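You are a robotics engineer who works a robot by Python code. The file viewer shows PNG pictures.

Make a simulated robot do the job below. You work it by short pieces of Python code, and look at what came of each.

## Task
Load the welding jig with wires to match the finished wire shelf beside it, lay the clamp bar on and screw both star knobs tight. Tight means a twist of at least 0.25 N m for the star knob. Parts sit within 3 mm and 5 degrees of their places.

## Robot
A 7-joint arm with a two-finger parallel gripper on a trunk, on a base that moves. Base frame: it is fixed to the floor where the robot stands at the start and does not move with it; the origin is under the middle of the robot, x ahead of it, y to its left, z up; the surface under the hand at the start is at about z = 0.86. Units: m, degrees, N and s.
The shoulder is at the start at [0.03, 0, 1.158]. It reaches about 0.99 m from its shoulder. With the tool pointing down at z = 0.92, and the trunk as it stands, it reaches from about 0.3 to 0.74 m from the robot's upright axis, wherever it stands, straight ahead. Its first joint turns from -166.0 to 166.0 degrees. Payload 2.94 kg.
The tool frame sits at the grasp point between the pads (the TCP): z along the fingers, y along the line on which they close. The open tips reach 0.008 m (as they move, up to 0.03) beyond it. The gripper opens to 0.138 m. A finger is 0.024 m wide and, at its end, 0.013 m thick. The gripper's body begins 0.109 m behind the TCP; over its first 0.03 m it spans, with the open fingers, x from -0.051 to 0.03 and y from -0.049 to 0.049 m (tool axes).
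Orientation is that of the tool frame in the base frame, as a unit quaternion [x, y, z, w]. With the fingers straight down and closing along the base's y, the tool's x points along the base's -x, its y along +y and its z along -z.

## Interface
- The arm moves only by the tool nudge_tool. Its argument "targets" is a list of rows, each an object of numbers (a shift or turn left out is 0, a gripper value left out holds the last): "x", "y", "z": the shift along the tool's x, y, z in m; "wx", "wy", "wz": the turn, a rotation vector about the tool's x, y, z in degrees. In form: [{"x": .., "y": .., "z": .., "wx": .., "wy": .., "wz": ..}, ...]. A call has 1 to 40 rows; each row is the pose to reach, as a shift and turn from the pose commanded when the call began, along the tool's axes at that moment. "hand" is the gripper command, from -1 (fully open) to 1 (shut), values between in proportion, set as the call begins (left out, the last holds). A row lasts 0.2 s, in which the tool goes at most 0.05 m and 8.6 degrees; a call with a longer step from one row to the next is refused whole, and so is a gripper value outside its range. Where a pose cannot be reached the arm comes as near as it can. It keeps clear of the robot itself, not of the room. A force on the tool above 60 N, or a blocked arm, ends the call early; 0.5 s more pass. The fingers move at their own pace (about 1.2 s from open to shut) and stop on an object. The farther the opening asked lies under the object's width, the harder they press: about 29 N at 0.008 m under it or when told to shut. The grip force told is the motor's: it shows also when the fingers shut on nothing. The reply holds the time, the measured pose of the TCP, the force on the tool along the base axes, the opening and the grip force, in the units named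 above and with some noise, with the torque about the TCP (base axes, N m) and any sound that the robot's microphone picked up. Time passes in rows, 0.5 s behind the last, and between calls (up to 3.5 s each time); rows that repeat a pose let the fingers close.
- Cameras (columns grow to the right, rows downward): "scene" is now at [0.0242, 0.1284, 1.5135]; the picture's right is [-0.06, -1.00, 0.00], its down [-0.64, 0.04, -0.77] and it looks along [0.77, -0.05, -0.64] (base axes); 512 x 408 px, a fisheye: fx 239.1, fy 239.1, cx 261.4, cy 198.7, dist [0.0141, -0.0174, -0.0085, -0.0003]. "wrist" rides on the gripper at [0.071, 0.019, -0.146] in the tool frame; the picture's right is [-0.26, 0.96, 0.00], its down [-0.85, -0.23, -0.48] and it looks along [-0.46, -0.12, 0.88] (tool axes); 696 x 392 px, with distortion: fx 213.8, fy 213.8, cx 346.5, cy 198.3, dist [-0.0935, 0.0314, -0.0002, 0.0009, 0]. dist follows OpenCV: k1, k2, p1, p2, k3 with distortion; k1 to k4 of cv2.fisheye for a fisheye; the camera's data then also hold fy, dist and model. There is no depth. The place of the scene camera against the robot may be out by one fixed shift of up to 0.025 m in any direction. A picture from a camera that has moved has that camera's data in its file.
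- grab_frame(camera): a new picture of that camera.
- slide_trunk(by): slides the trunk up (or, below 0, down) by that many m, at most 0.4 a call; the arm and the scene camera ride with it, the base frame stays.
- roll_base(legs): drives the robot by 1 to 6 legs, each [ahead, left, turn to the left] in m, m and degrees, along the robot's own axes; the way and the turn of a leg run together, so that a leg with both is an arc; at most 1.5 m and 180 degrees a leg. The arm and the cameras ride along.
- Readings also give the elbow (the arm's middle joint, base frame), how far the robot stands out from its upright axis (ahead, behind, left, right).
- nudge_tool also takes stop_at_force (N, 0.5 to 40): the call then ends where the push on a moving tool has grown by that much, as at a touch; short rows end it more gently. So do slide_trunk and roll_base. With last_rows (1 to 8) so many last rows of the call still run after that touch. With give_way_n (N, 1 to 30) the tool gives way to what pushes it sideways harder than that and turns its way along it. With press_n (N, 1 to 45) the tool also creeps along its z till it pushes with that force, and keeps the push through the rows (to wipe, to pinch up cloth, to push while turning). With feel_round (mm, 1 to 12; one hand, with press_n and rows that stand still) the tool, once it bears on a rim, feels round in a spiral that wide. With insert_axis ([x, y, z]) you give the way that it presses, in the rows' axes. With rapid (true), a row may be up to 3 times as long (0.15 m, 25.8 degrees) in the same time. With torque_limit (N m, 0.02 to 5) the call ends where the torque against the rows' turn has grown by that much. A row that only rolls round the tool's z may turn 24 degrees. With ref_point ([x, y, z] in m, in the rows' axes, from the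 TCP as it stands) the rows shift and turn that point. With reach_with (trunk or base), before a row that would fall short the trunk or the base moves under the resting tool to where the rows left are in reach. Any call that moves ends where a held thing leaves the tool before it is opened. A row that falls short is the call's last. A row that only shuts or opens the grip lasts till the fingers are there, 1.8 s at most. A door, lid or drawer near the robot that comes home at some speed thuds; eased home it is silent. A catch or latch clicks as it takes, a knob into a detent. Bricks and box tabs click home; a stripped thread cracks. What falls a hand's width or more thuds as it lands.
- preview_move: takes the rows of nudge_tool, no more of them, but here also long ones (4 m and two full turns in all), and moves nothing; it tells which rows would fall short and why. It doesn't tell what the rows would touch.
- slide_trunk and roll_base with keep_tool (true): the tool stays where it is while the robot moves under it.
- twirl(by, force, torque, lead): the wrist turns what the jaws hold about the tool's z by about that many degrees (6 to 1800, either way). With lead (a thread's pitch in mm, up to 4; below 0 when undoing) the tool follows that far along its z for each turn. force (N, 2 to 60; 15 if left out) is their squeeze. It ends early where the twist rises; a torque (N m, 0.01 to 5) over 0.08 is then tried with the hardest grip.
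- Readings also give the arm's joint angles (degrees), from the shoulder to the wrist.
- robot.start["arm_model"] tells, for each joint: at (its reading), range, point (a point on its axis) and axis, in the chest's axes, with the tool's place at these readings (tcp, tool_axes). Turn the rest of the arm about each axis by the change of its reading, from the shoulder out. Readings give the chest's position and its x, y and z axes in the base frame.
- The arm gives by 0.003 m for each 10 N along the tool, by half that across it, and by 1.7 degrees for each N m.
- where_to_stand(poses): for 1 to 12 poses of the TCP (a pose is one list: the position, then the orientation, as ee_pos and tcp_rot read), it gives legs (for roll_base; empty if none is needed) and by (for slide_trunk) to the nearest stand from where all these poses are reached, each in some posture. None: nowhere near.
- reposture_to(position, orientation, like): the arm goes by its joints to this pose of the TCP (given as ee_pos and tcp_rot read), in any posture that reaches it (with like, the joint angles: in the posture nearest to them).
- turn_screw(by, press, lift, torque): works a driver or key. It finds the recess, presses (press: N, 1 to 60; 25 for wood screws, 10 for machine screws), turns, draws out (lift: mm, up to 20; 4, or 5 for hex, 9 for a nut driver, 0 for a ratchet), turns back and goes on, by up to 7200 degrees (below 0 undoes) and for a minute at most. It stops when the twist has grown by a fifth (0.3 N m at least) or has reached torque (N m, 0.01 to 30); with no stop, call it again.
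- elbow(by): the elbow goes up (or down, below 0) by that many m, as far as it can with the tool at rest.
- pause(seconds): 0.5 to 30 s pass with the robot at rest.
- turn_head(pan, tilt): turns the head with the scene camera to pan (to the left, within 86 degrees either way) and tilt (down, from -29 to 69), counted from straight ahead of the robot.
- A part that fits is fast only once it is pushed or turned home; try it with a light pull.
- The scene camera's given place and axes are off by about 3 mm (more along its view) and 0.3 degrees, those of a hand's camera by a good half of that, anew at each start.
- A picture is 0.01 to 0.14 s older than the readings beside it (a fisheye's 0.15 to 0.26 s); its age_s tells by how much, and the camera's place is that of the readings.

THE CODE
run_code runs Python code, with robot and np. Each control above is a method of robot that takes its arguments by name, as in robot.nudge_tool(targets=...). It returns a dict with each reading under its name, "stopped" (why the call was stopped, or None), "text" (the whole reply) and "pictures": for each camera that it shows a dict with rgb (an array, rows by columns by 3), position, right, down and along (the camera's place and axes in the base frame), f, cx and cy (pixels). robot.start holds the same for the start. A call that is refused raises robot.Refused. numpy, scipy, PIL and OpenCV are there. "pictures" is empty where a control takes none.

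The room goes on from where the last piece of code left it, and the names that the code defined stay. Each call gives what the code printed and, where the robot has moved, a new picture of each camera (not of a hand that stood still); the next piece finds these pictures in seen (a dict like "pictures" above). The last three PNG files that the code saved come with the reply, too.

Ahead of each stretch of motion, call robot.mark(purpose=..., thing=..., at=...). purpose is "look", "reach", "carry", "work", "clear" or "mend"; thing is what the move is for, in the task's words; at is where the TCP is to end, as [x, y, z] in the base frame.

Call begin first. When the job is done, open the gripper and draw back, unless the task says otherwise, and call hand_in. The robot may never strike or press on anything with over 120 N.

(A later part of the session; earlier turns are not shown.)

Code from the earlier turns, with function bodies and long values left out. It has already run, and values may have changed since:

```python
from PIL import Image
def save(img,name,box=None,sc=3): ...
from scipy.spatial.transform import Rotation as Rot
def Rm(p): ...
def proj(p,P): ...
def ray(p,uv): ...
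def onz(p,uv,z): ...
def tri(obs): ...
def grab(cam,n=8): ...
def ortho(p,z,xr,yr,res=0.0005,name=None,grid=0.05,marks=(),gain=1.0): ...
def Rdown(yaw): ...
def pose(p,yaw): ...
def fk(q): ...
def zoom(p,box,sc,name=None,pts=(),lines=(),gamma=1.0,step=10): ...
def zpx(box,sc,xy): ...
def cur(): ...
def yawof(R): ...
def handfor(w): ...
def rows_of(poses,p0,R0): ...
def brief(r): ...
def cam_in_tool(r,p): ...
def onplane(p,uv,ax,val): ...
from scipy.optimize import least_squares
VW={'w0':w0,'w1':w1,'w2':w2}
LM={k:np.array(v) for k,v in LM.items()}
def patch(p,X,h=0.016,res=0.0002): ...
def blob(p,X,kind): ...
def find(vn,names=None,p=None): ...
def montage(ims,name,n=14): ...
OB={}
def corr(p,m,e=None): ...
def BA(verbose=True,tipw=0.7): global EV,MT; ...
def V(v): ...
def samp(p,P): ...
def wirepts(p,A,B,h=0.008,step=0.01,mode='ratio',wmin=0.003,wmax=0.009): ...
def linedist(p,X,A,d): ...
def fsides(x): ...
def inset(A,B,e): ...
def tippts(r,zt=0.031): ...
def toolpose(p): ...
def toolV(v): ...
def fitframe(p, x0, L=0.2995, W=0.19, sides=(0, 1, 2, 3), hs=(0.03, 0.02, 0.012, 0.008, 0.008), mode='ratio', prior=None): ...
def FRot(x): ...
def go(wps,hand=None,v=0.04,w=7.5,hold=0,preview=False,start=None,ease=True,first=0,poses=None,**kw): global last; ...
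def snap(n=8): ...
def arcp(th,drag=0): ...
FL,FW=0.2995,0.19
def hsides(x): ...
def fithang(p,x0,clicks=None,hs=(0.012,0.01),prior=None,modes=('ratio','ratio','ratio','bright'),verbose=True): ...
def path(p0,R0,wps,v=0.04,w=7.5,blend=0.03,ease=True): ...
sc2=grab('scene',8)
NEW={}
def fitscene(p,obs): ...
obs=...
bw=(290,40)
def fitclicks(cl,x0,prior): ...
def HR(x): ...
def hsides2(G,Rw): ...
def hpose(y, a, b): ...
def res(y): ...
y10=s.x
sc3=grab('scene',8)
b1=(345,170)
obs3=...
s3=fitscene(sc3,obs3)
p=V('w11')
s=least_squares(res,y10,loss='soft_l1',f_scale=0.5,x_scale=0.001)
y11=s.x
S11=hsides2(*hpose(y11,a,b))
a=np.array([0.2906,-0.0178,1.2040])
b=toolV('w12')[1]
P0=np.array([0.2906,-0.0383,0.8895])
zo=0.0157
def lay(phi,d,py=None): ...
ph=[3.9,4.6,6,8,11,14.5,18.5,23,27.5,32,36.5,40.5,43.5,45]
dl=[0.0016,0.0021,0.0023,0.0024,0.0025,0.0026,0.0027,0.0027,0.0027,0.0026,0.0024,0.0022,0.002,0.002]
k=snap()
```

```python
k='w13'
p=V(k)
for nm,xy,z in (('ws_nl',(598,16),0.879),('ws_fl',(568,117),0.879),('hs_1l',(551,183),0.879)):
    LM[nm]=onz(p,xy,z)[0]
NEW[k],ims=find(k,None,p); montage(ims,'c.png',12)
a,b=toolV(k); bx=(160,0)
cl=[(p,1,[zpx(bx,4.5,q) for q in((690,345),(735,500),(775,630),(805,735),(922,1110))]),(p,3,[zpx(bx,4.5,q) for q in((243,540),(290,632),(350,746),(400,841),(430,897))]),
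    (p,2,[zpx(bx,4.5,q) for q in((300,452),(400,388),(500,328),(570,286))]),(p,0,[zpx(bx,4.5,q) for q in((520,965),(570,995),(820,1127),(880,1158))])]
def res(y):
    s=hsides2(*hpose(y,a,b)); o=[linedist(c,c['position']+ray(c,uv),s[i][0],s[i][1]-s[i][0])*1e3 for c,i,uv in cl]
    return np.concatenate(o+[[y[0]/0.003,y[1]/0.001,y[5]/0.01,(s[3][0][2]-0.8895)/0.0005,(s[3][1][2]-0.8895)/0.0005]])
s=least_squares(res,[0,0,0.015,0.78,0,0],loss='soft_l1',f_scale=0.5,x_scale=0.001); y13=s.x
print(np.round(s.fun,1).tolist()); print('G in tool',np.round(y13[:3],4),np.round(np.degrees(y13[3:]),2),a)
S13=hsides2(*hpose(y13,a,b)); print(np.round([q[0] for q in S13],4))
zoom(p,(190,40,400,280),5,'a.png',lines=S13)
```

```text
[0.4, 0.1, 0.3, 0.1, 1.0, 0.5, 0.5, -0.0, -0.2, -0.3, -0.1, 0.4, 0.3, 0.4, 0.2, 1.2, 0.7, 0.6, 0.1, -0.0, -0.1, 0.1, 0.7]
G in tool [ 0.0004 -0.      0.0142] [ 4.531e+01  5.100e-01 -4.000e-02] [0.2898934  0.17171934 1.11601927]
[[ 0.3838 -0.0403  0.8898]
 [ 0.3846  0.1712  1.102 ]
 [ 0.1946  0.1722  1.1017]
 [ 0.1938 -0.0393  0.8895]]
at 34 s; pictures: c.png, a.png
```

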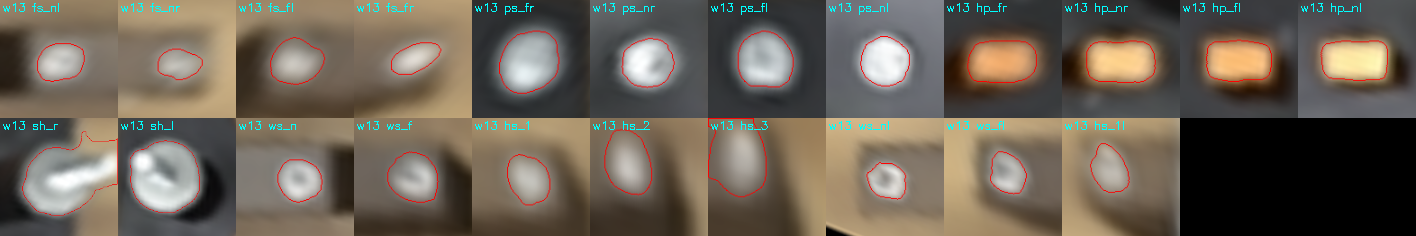

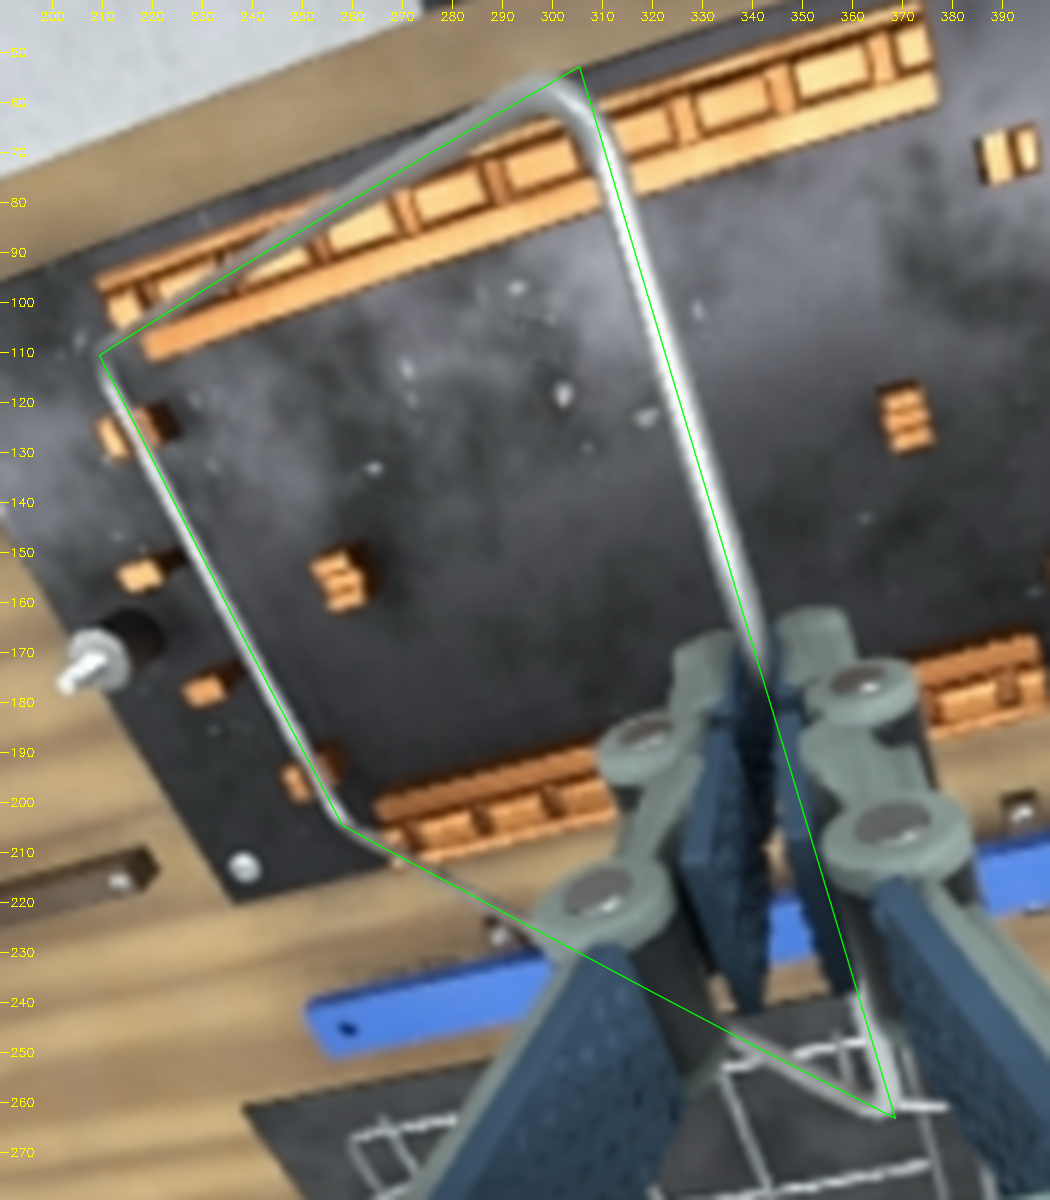

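```python
OB['w13']={k:v for k,v in NEW['w13'].items() if k not in('sh_r','hs_2','hs_3','sh_l')}
BA(False)
a,b=toolV('w13'); print(a,yawof(b)); P0[0]=0.2907; zo=0.0145
b2=Rot.from_euler('z',0.2,degrees=True)*b
ph=[46.5,50,55,60.5,66,71.5,76.5,81,84.5,86.6,87.3]
dl=[0.0018,0.0015,0.001,0.0006,0.0003,0,0,0,0,0,0]
go([],poses=[(lay(f_,d_),b2) for f_,d_ in zip(ph,dl)],start=(a,b),hold=1)
k=snap(); print(k,toolV(k)[0],lay(87.3,0))
save(VW[k]['rgb'],'a.png',(0,0,520,330),3.2)
ortho(V(k),0.899,(0.16,0.42),(-0.08,0.34),0.0003,'b.png',grid=0.02)
```

```text
[0.29012124 0.17165577 1.11596239] -0.3251583591815318
t 36.4 pos [0.2918, 0.262, 0.9177] yaw 0.11 z [ 0.012  -0.004  -0.9999] F [-0.8, -0.5, -0.7] T [-0.03, 0.01, -0.11] w 0.0044 g 27.1 q [-24.0, 19.3, -12.7, 134.8, 8.7, 26.0, 4.1] stopped None
  >> joints allow a turn about the tool's z of: [220.0, -240.0]
w14 [0.28951119 0.2610517  0.91698254] [0.2907     0.26086752 0.91810838]
at 36 s; pictures: scene, wrist, a.png, b.png
```

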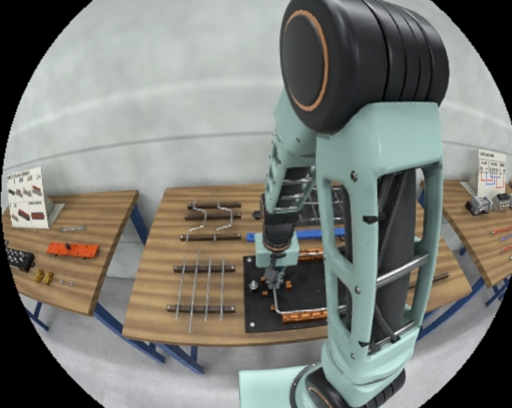

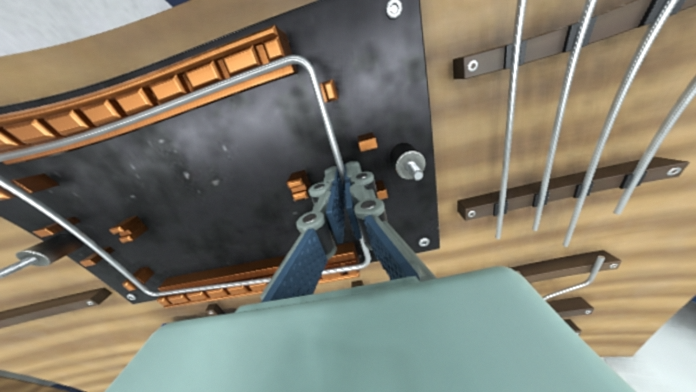

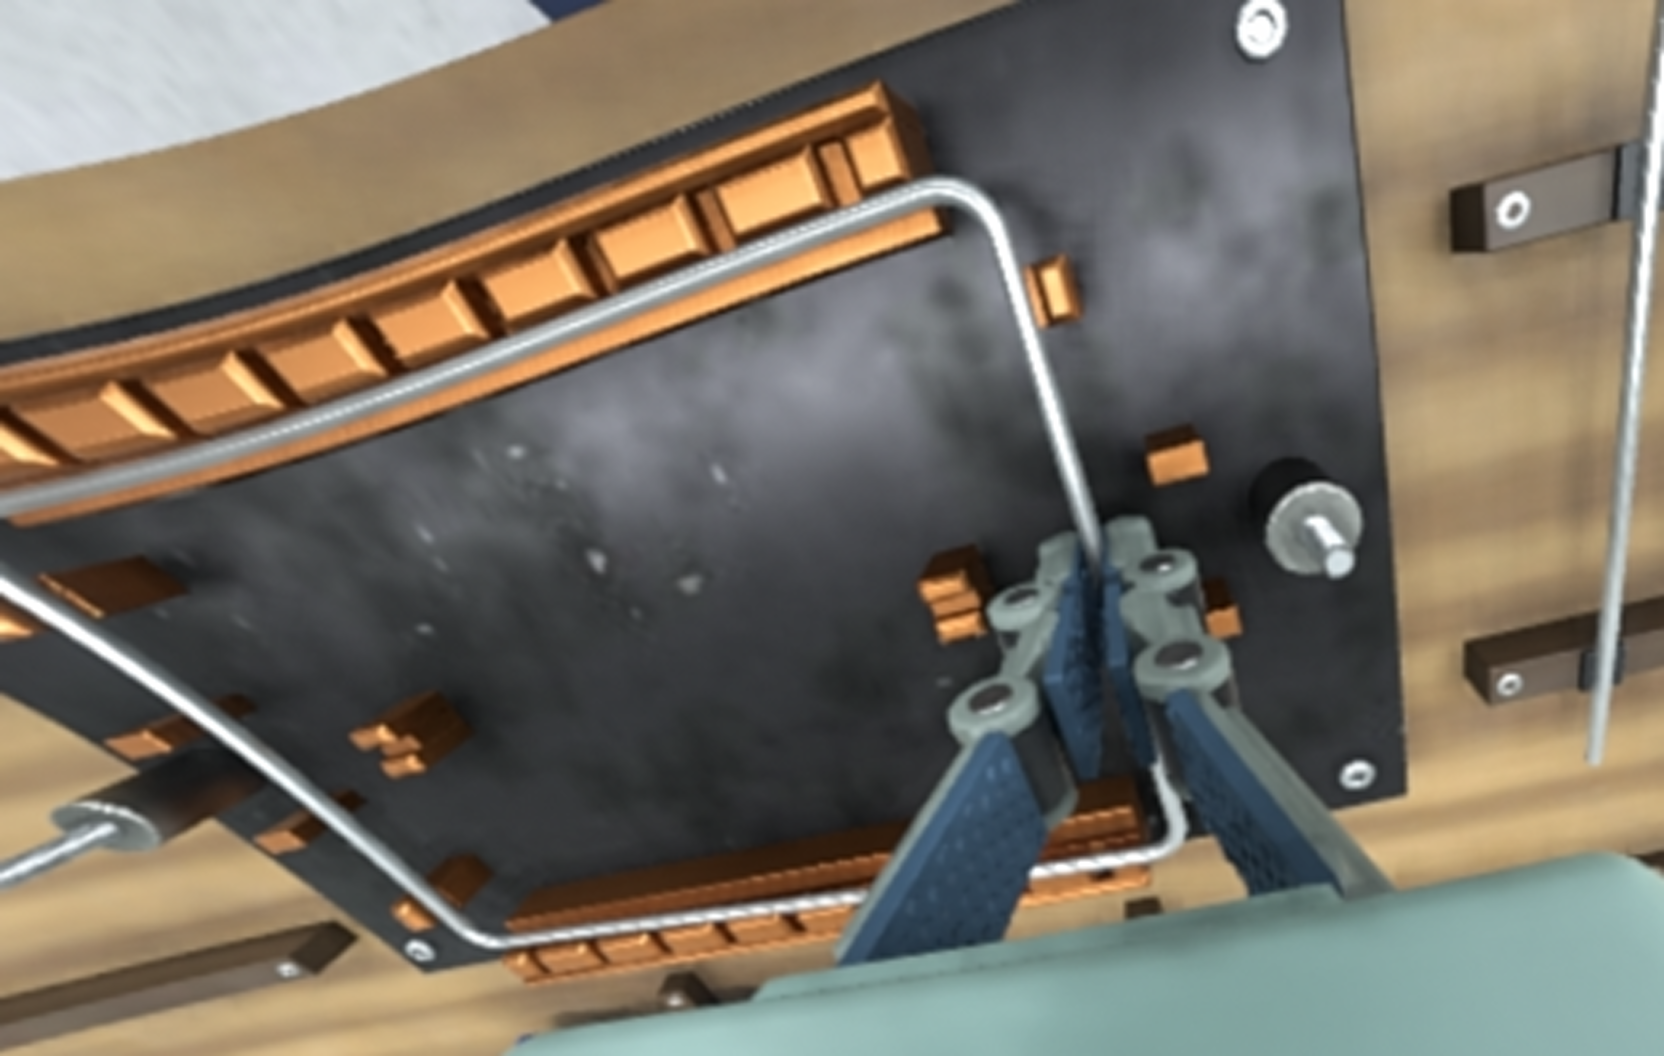

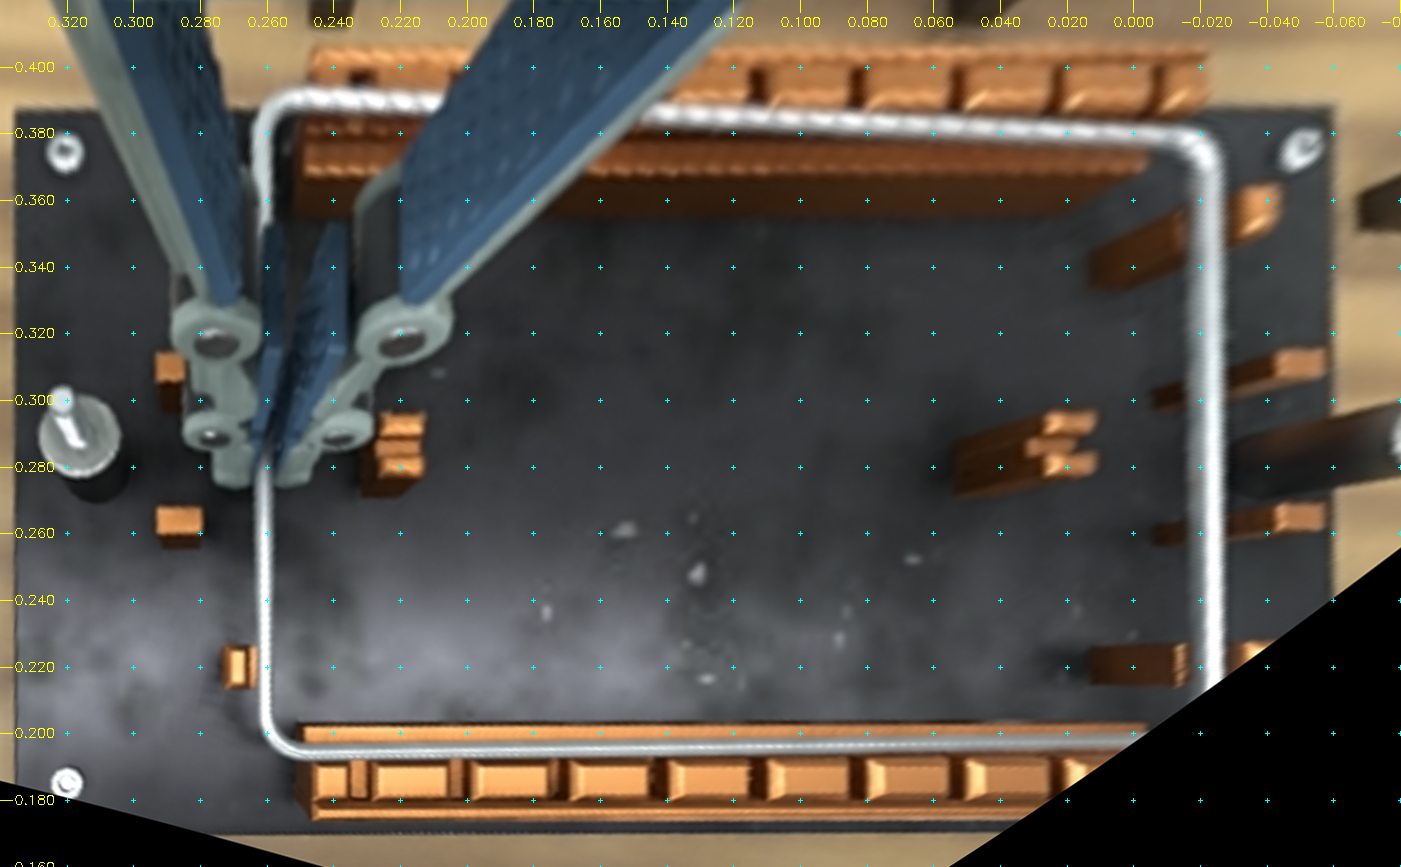

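```python
a,b=toolV('w14')
go([],poses=[(a+[0.0002,0.0002,-d],b) for d in (0.004,0.008,0.0105,0.012,0.0135,0.015,0.0165)],start=(a,b),stop_at_force=4)
k=snap(); print(k,toolV(k)[0])
ortho(V(k),0.8895,(0.16,0.42),(-0.08,0.34),0.0003,'b.png',grid=0.02)
NEW[k],ims=find(k,['ps_nl','ps_fl','hp_nl','ws_n','ws_f','ws_fl','hs_1l','ps_fr','fs_fl'],V(k))
NEW['w14'],ims2=find('w14',['ps_nl','ps_fl','hp_nl','ws_n','ws_f','ws_fl','hs_1l','ps_fr','fs_fl'],V('w14')); montage(ims+ims2,'c.png',9)
```

```text
t 38.6 pos [0.2898, 0.2612, 0.9021] yaw 0.11 z [ 0.012  -0.002  -0.9999] F [-0.3, -0.5, 0.1] T [0.03, -0.12, -0.14] w 0.0044 g 26.7 q [-22.8, 21.6, -11.5, 135.0, 10.0, 23.4, 2.8] stopped stopped in row 7: the force on the tool changed by as much as was asked; the commanded pose now lies on the row's line, as far along as the tool got
  >> joints allow a turn about the tool's z of: [220.0, -250.0]
  >> stopped in row 7: the force on the tool changed by as much as was asked; the commanded pose now lies on the row's line, as far along as the tool got
w15 [0.29051317 0.26151901 0.90308304]
at 39 s; pictures: scene, wrist, b.png, c.png
```

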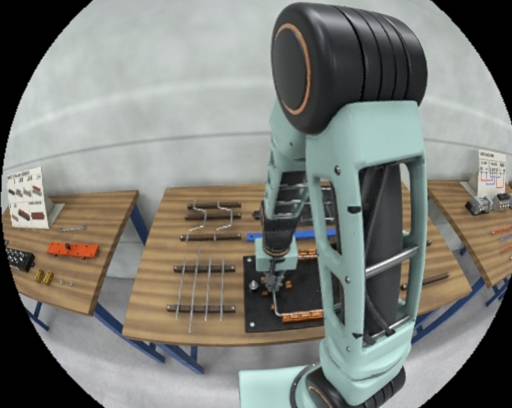

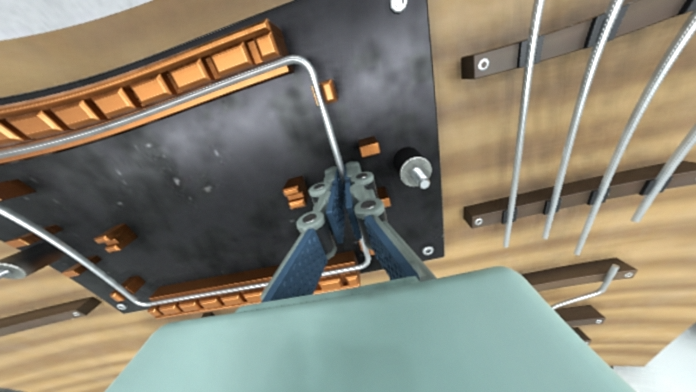

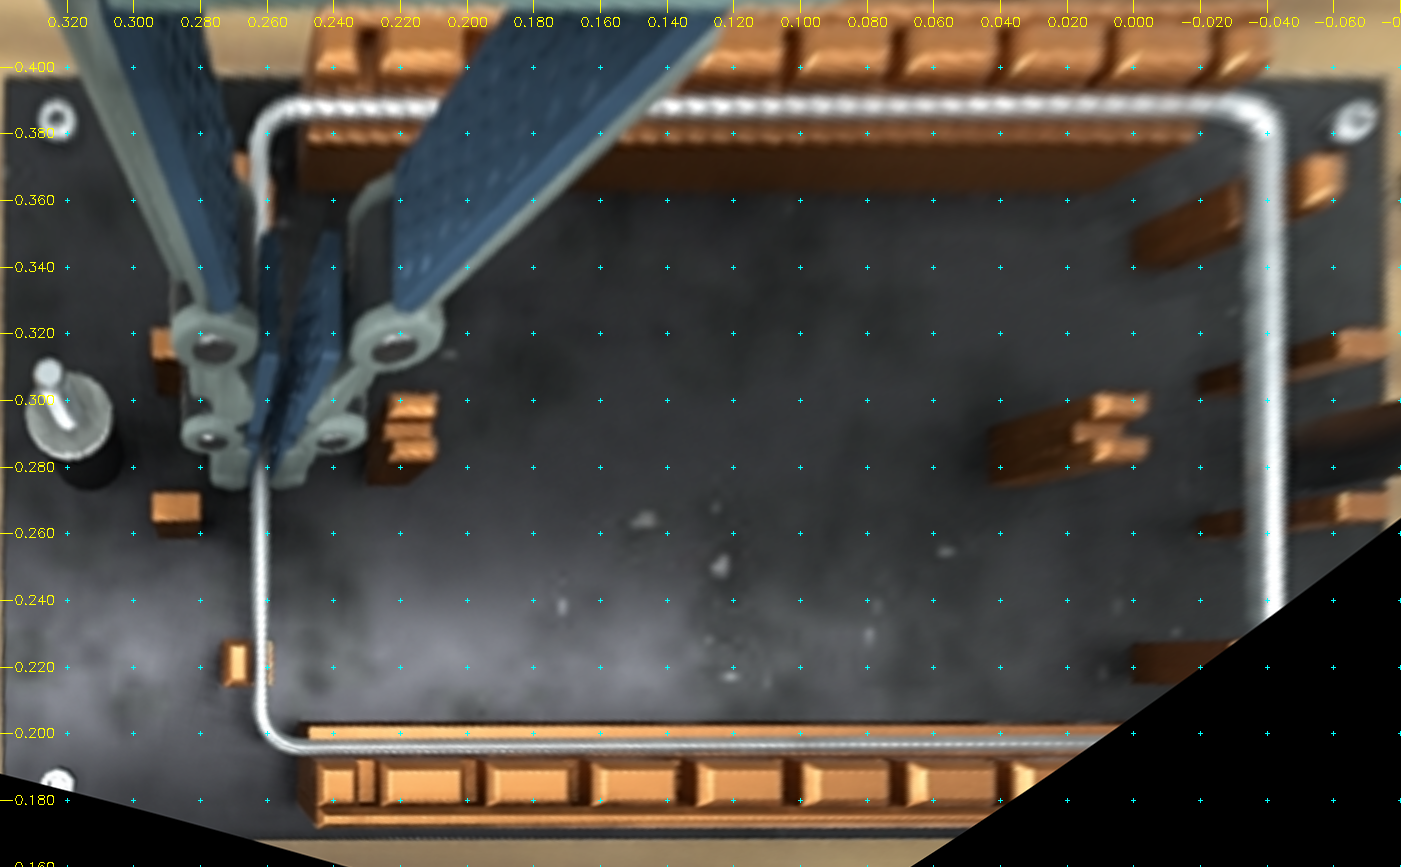

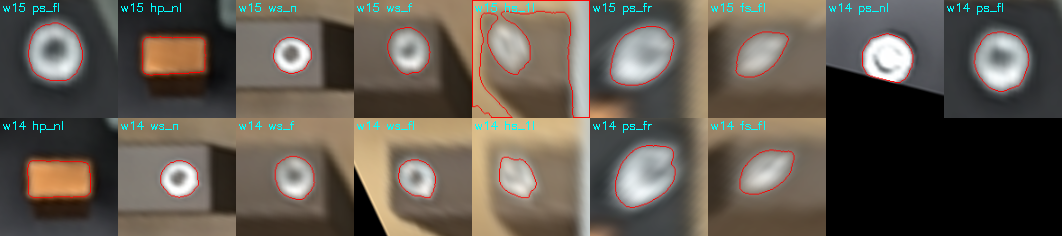

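```python
OB['w15']={k:v for k,v in NEW['w15'].items() if k not in('hs_1l',)}
OB['w14']={k:v for k,v in NEW['w14'].items() if k not in('ps_nl',)}
BA()
for v in('w13','w14','w15'): print(v,np.round(EV[v][:3]*1e3,2),np.round(np.degrees(EV[v][3:]),3))
Image.fromarray(np.hstack([ortho(V(v),0.882,(0.12,0.47),(0.36,0.58),0.0004,grid=0.02) for v in('w11','w13','w14')])).save('a.png')
ortho(V('w15'),0.8895,(0.16,0.42),(-0.08,0.34),0.0003,'b.png',grid=0.02)
```

```text
mount mm(tool) [-0.7   0.37 -0.55] deg [-0.034  0.3   -0.032] sd [0.37 0.35 0.6 ] [0.062 0.064 0.055] rms 0.47
fs_nl [ 0.2307 -0.1605  0.8778] {}
fs_nr [ 0.2309 -0.3763  0.8779] {}
fs_fl [ 0.3901 -0.1605  0.8775] {}
fs_fr [ 0.3903 -0.376   0.8784] {}
ps_fr [ 0.4001 -0.1036  0.8728] {}
ps_nr [ 0.1807 -0.1033  0.8735] {}
ps_fl [0.3999 0.3266 0.8733] {}
ps_nl [0.1802 0.327  0.8732] {}
hp_fr [ 0.3145 -0.0636  0.8928] {}
hp_nr [ 0.2665 -0.0636  0.8931] {}
hp_fl [0.3144 0.2868 0.8925] {}
hp_nl [0.2663 0.2869 0.8925] {}
sh_r [ 0.2905 -0.0937  0.8986] {}
ws_n [0.2301 0.3785 0.8783] {}
ws_f [0.37   0.3787 0.8782] {}
hs_1 [0.5049 0.3591 0.8778] {}
ws_fl [0.3693 0.5636 0.879 ] {}
hs_1l [0.5043 0.5642 0.8788] {}
tips [[-0.13, -0.23], [0.07, 0.26], [-0.15, -0.26], [0.07, 0.22]]
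w13 [ 0.21 -0.06 -0.08] [ 0.012 -0.031  0.038]
w14 [0.36 0.14 0.18] [ 0.03  -0.014 -0.089]
w15 [-0.54 -0.31 -0.18] [-0.058  0.031 -0.013]
at 39 s; pictures: a.png, b.png
```

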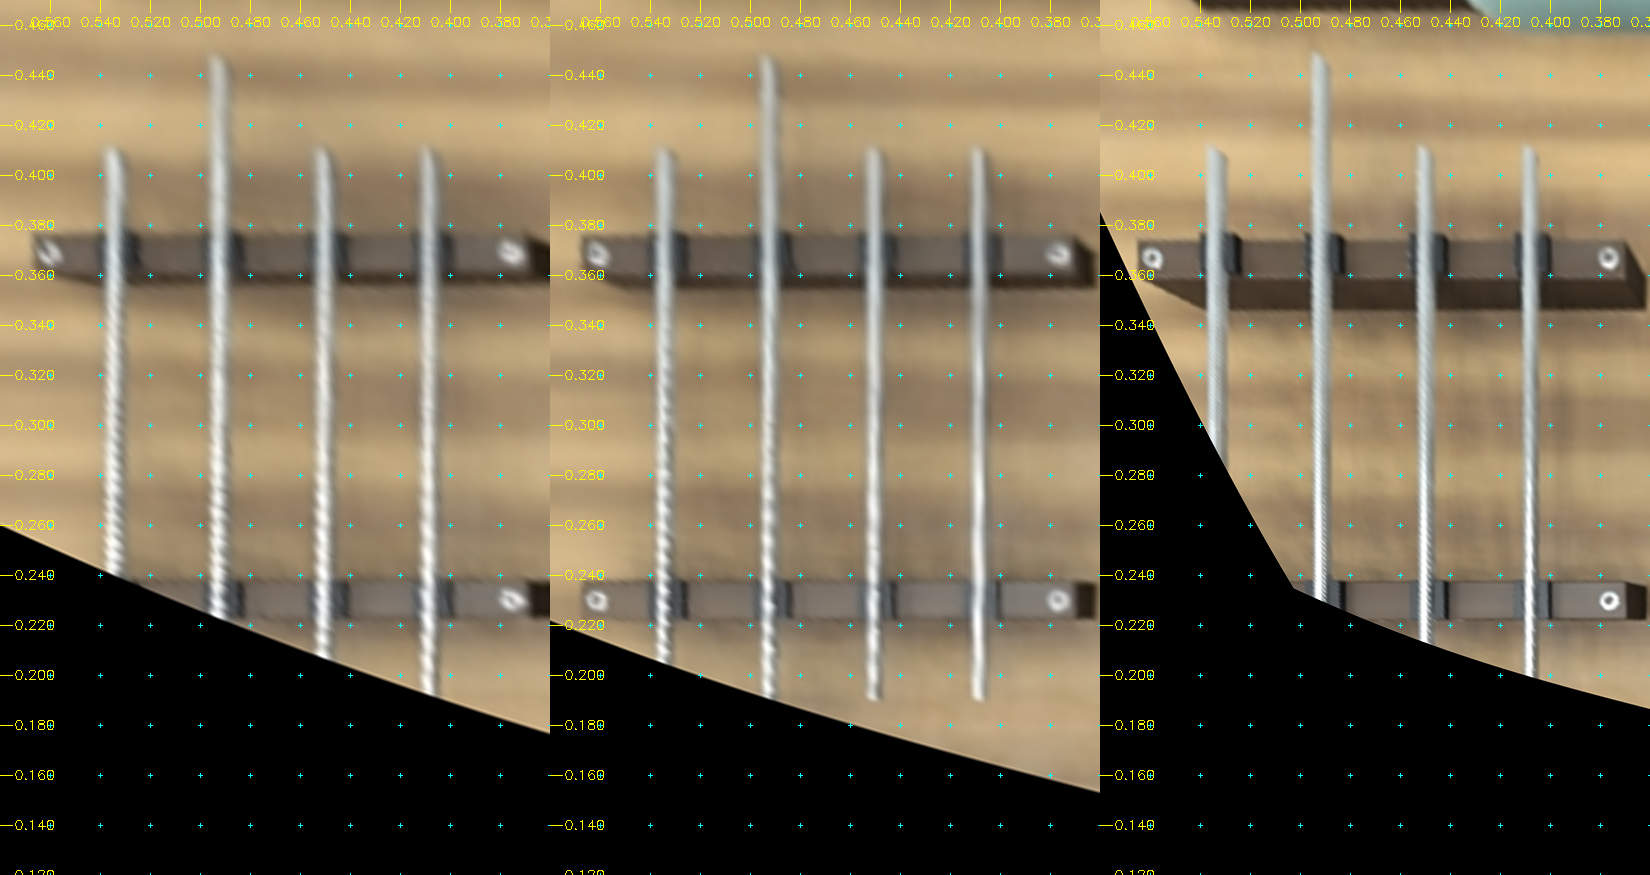

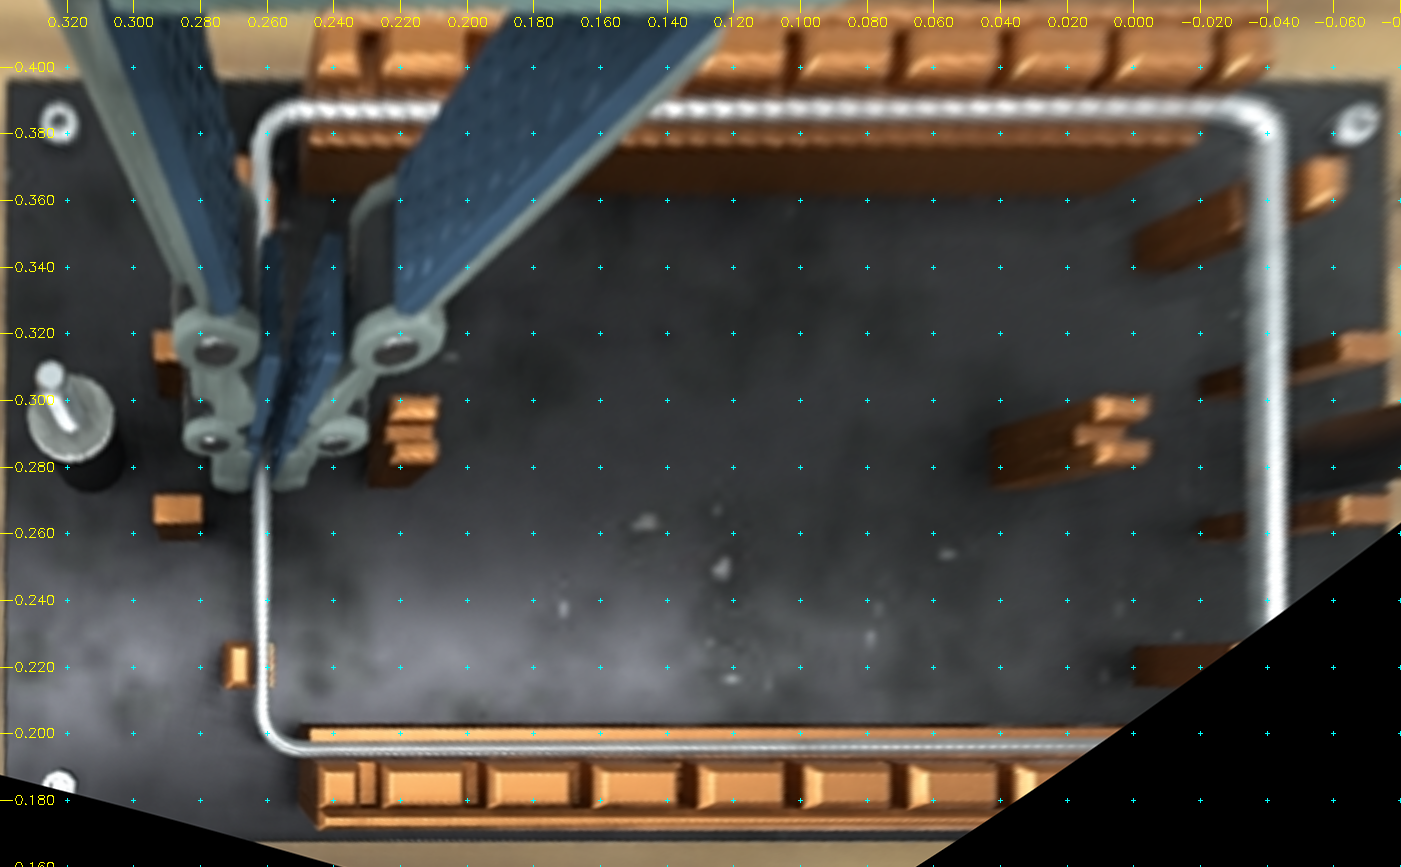

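```python
a,b=toolV('w15')
robot.mark(purpose="clear",thing="frame wire",at=[0.29,0.262,0.97])
go([(a+[0,0,0.03],b)],hand=handfor(0.019),first=1,v=0.02,start=(a,b),ease=0.6) if False else None
robot.mark(purpose="reach",thing="long wire",at=[0.300,0.4925,0.904])
go([((0.2903,0.2625,0.975),Rdown(0)),((0.292,0.31,1.0),Rdown(0)),((0.298,0.46,0.99),Rdown(0)),((0.300,0.4925,0.955),Rdown(0))],hand=handfor(0.019),first=1,v=0.035,start=(a,b),hold=1)
k=snap(); print(k,toolV(k)[0]); sc4=grab('scene',8)
NEW[k],ims=find(k,['ps_nl','ps_fl','hp_nl','hp_fl','ws_n','ws_f','ws_fl','hs_1l','hs_1'],V(k)); montage(ims,'c.png',9)
ortho(V(k),0.881,(0.12,0.5),(0.18,0.62),0.0003,'b.png',grid=0.02)
```

```text
t 41.8 pos [0.2982, 0.4932, 0.9542] yaw 0.23 z [ 0.002 -0.002 -1.   ] F [0.1, 0.5, 0.6] T [0.02, 0.01, 0.0] w 0.0188 g 0.1 q [-46.1, 27.2, -5.0, 110.9, 3.0, 42.0, 39.2] stopped None
  >> joints allow a turn about the tool's z of: [180.0, -260.0]
w16 [0.29818549 0.49269149 0.95503272]
at 42 s; pictures: scene, wrist, c.png, b.png
```

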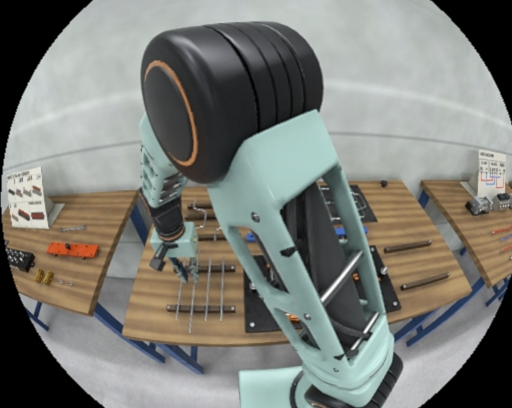

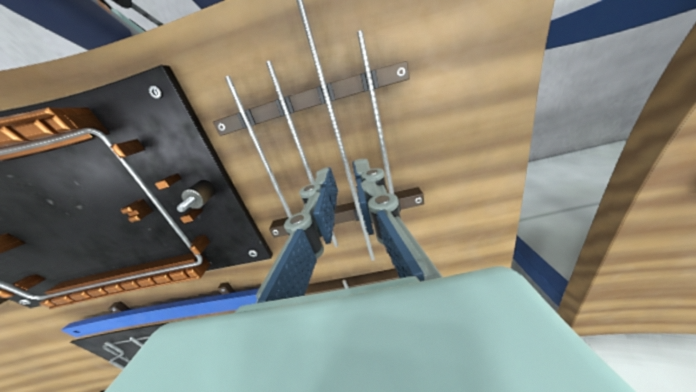

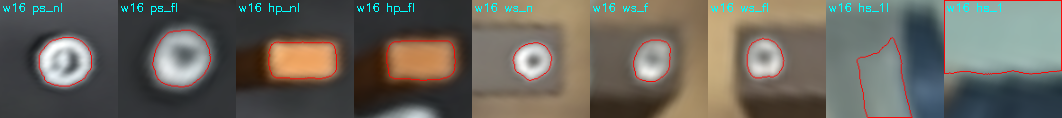

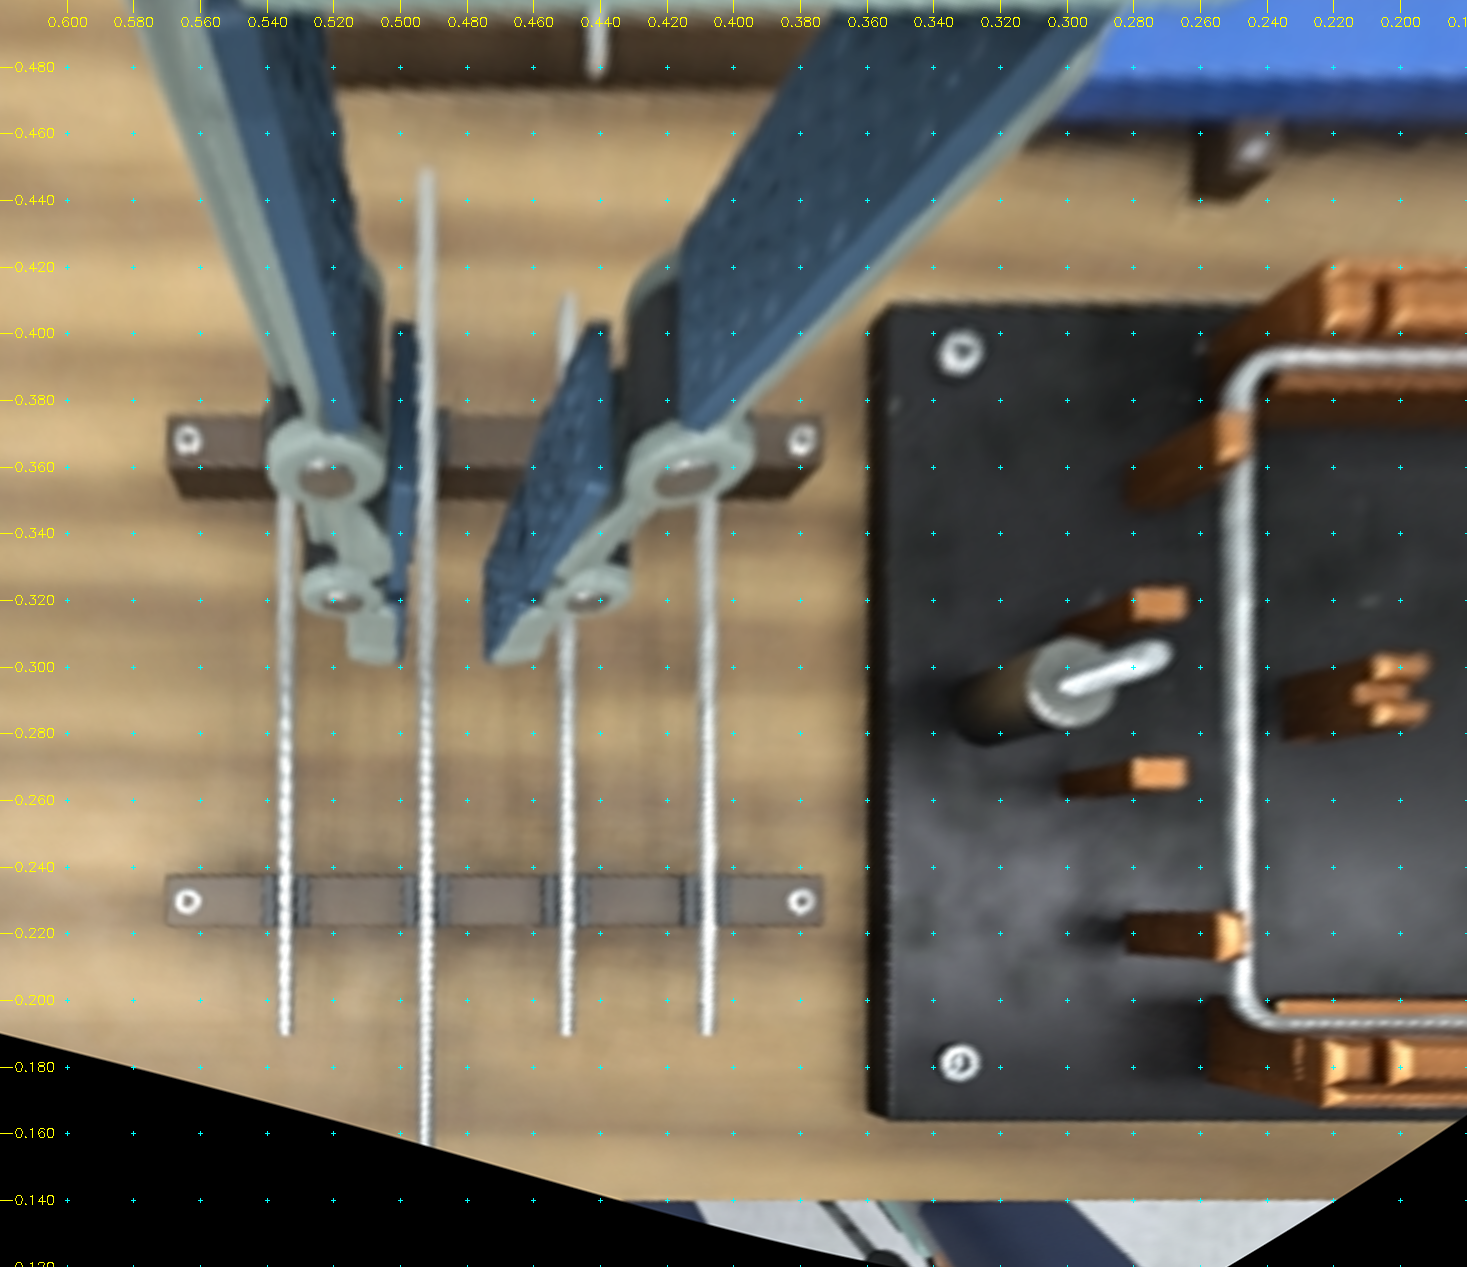

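```python
OB['w16']={k:v for k,v in NEW['w16'].items() if k not in('hs_1l','hs_1')}
BA(False)
def fitline(views,A,B,mode='ratio',h=0.008,fixz=None):
    # wire roughly along x: fit y,z at both ends
    x=np.array([A[1],A[2],B[1],B[2]],float)
    ends=lambda x:(np.array([A[0],x[0],x[1]]),np.array([B[0],x[2],x[3]]))
    for it in range(2):
        D=[(v,wirepts(V(v),*ends(x),h=h,mode=mode)) for v in views]; D=[d for d in D if d[1]]
        def res(x):
            a,b=ends(x); return np.concatenate([linedist(V(v),np.array([q[0] for q in pts]),a,b-a)*1e3 for v,pts in D]+[[(x[1]-x[3])*3e3]]+([[(x[1]-fixz)*1e4]] if fixz else []))
        s=least_squares(res,x,loss='soft_l1',f_scale=0.3,x_scale=0.001);x=s.x
    print(np.round(x,4),[(v,len(q)) for v,q in D],np.median(np.abs(s.fun)).round(2)); return ends(x)
for y in(0.408,0.45,0.492,0.534): fitline(['w11','w13','w14','w15','w16'],(0.195,y,0.881),(0.405,y,0.881))
a,b=toolV('w16'); print(a)
go([((0.2999,0.4921,0.9035),Rdown(0))],v=0.022,start=(a,b),hold=1)
k=snap(); print(k,toolV(k)[0])
NEW[k],ims=find(k,['ps_nl','ps_fl','hp_nl','hp_fl','ws_n','ws_f','ws_fl','ws_nl'],V(k)); montage(ims,'c.png',9)
ortho(V(k),0.8815,(0.18,0.47),(0.38,0.58),0.00025,'b.png',grid=0.01)
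```

```text
[0.4086 0.8818 0.4085 0.8818] [('w11', 20), ('w13', 19), ('w14', 18), ('w15', 17), ('w16', 14)] 0.13
[0.4506 0.8817 0.4504 0.8817] [('w11', 19), ('w13', 19), ('w14', 16), ('w15', 16), ('w16', 11)] 0.14
[0.4926 0.8817 0.4925 0.8816] [('w11', 18), ('w13', 18), ('w14', 18), ('w15', 16), ('w16', 10)] 0.15
[0.5347 0.8818 0.5343 0.8818] [('w11', 16), ('w13', 18), ('w14', 11), ('w15', 8), ('w16', 11)] 0.1
[0.29834016 0.49289543 0.9548493 ]
t 43.0 pos [0.3015, 0.4928, 0.9038] yaw -0.00 z [-0.004  0.006 -1.   ] F [0.4, 0.2, -0.1] T [0.0, -0.02, 0.01] w 0.0188 g 0.1 q [-44.4, 33.1, -3.8, 111.7, 4.4, 35.3, 37.4] stopped None
  >> joints allow a turn about the tool's z of: [180.0, -260.0]
w17 [0.30119812 0.49260729 0.90317944]
at 43 s; pictures: scene, wrist, c.png, b.png
```

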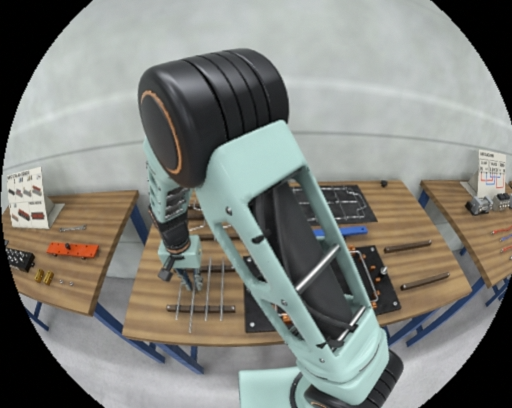

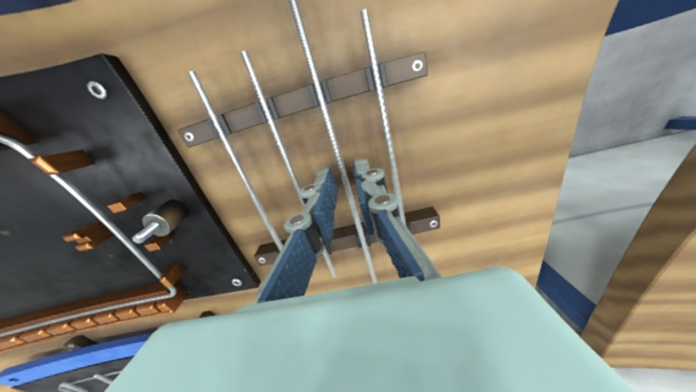

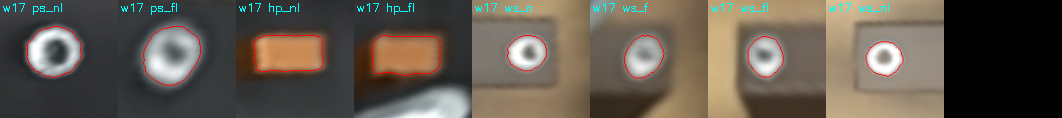

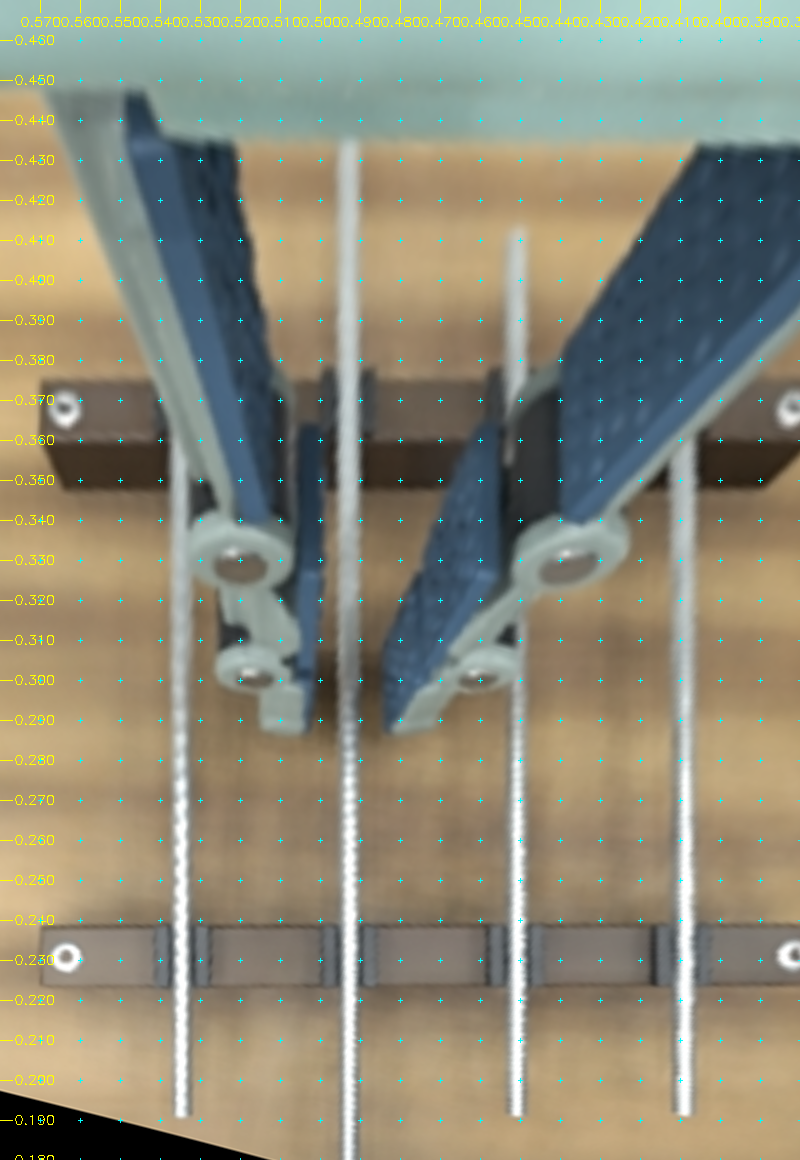

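```python
def addview(k,names,drop=(),tol=0.003,show='c.png'):
    new,ims=find(k,names,V(k))
    if ims: montage(ims,show,10)
    ok={}
    for n,u in new.items():
        d=np.linalg.norm(onz(V(k),u,LM[n][2])[0]-LM[n])
        if n not in drop and d<tol: ok[n]=u
    OB[k]=ok; BA(False); a,b=toolV(k)
    print(k,list(ok),'tool',np.round(a,4),'yaw %.2f'%yawof(b),'z',np.round(b.as_matrix()[:,2],4),'res',np.round([np.abs(proj(V(k),LM[n])-u).max() for n,u in ok.items()],1).tolist()); return a,b
a,b=addview('w17',['ps_nl','ps_fl','hp_nl','hp_fl','ws_n','ws_f','ws_fl','ws_nl'])
JC=np.mean([LM[n][:2] for n in('hp_fr','hp_nr','hp_fl','hp_nl','ps_fr','ps_nr','ps_fl','ps_nl')],0); print('JC',JC, 'rack centre x',(LM['ws_n'][0]+LM['ws_f'][0])/2)
WC=np.array([0.3000,0.4925,0.8817]); gi=b.inv().apply(WC-a); di=b.inv().apply([1,0,0]); print('wire centre in tool',gi,di)
gi[1]=0
robot.mark(purpose="carry",thing="long wire",at=[0.2903,0.1116,0.912])
Rs=Rdown(-90)
pt=np.r_[JC,0.8900+0.016]-Rs.apply(gi)
go([(a+[0,0,0.07],b),((0.305,0.42,0.995),Rdown(-12)),((0.30,0.16,0.99),Rdown(-85)),(pt+[0,0,0.03],Rs),(pt,Rs)],hand=1,first=2,v=0.035,w=7,start=(a,b),hold=1)
k=snap(); sc5=grab('scene',8)
a,b=addview(k,['ps_nl','ps_fl','hp_nl','hp_fl','ps_nr','ps_fr','hp_nr','hp_fr'])
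save(VW[k]['rgb'],'a.png',(100,0,620,330),3.2)
ortho(V(k),0.892,(0.17,0.41),(-0.1,0.32),0.0003,'b.png',grid=0.02)
```

```text
w17 ['ps_nl', 'ps_fl', 'hp_nl', 'hp_fl', 'ws_n', 'ws_f', 'ws_fl', 'ws_nl'] tool [0.3005 0.4924 0.9035] yaw 0.02 z [-0.0047  0.006  -1.    ] res [0.1, 0.1, 0.1, 0.0, 0.1, 0.1, 0.0, 0.0]
JC [0.29043552 0.11156631] rack centre x 0.30026557226307604
wire centre in tool [ 3.79424874e-04 -5.26576570e-06  2.18217444e-02] [-9.99989101e-01 -2.62181189e-04 -4.66154197e-03]
t 48.0 pos [0.2938, 0.1108, 0.9272] yaw -89.35 z [ 0.0043 -0.0042 -1.    ] F [0.6, 0.9, -0.4] T [0.01, 0.02, -0.01] w 0.0047 g 26.3 q [-14.4, 20.5, -30.6, 133.4, 20.7, 30.0, 56.7] stopped None
  >> joints allow a turn about the tool's z of: [160.0, -310.0]
w18 [] tool [0.2934 0.1115 0.9281] yaw -89.53 z [ 0.0056 -0.002  -1.    ] res []
at 48 s; pictures: scene, wrist, c.png, a.png, b.png
```

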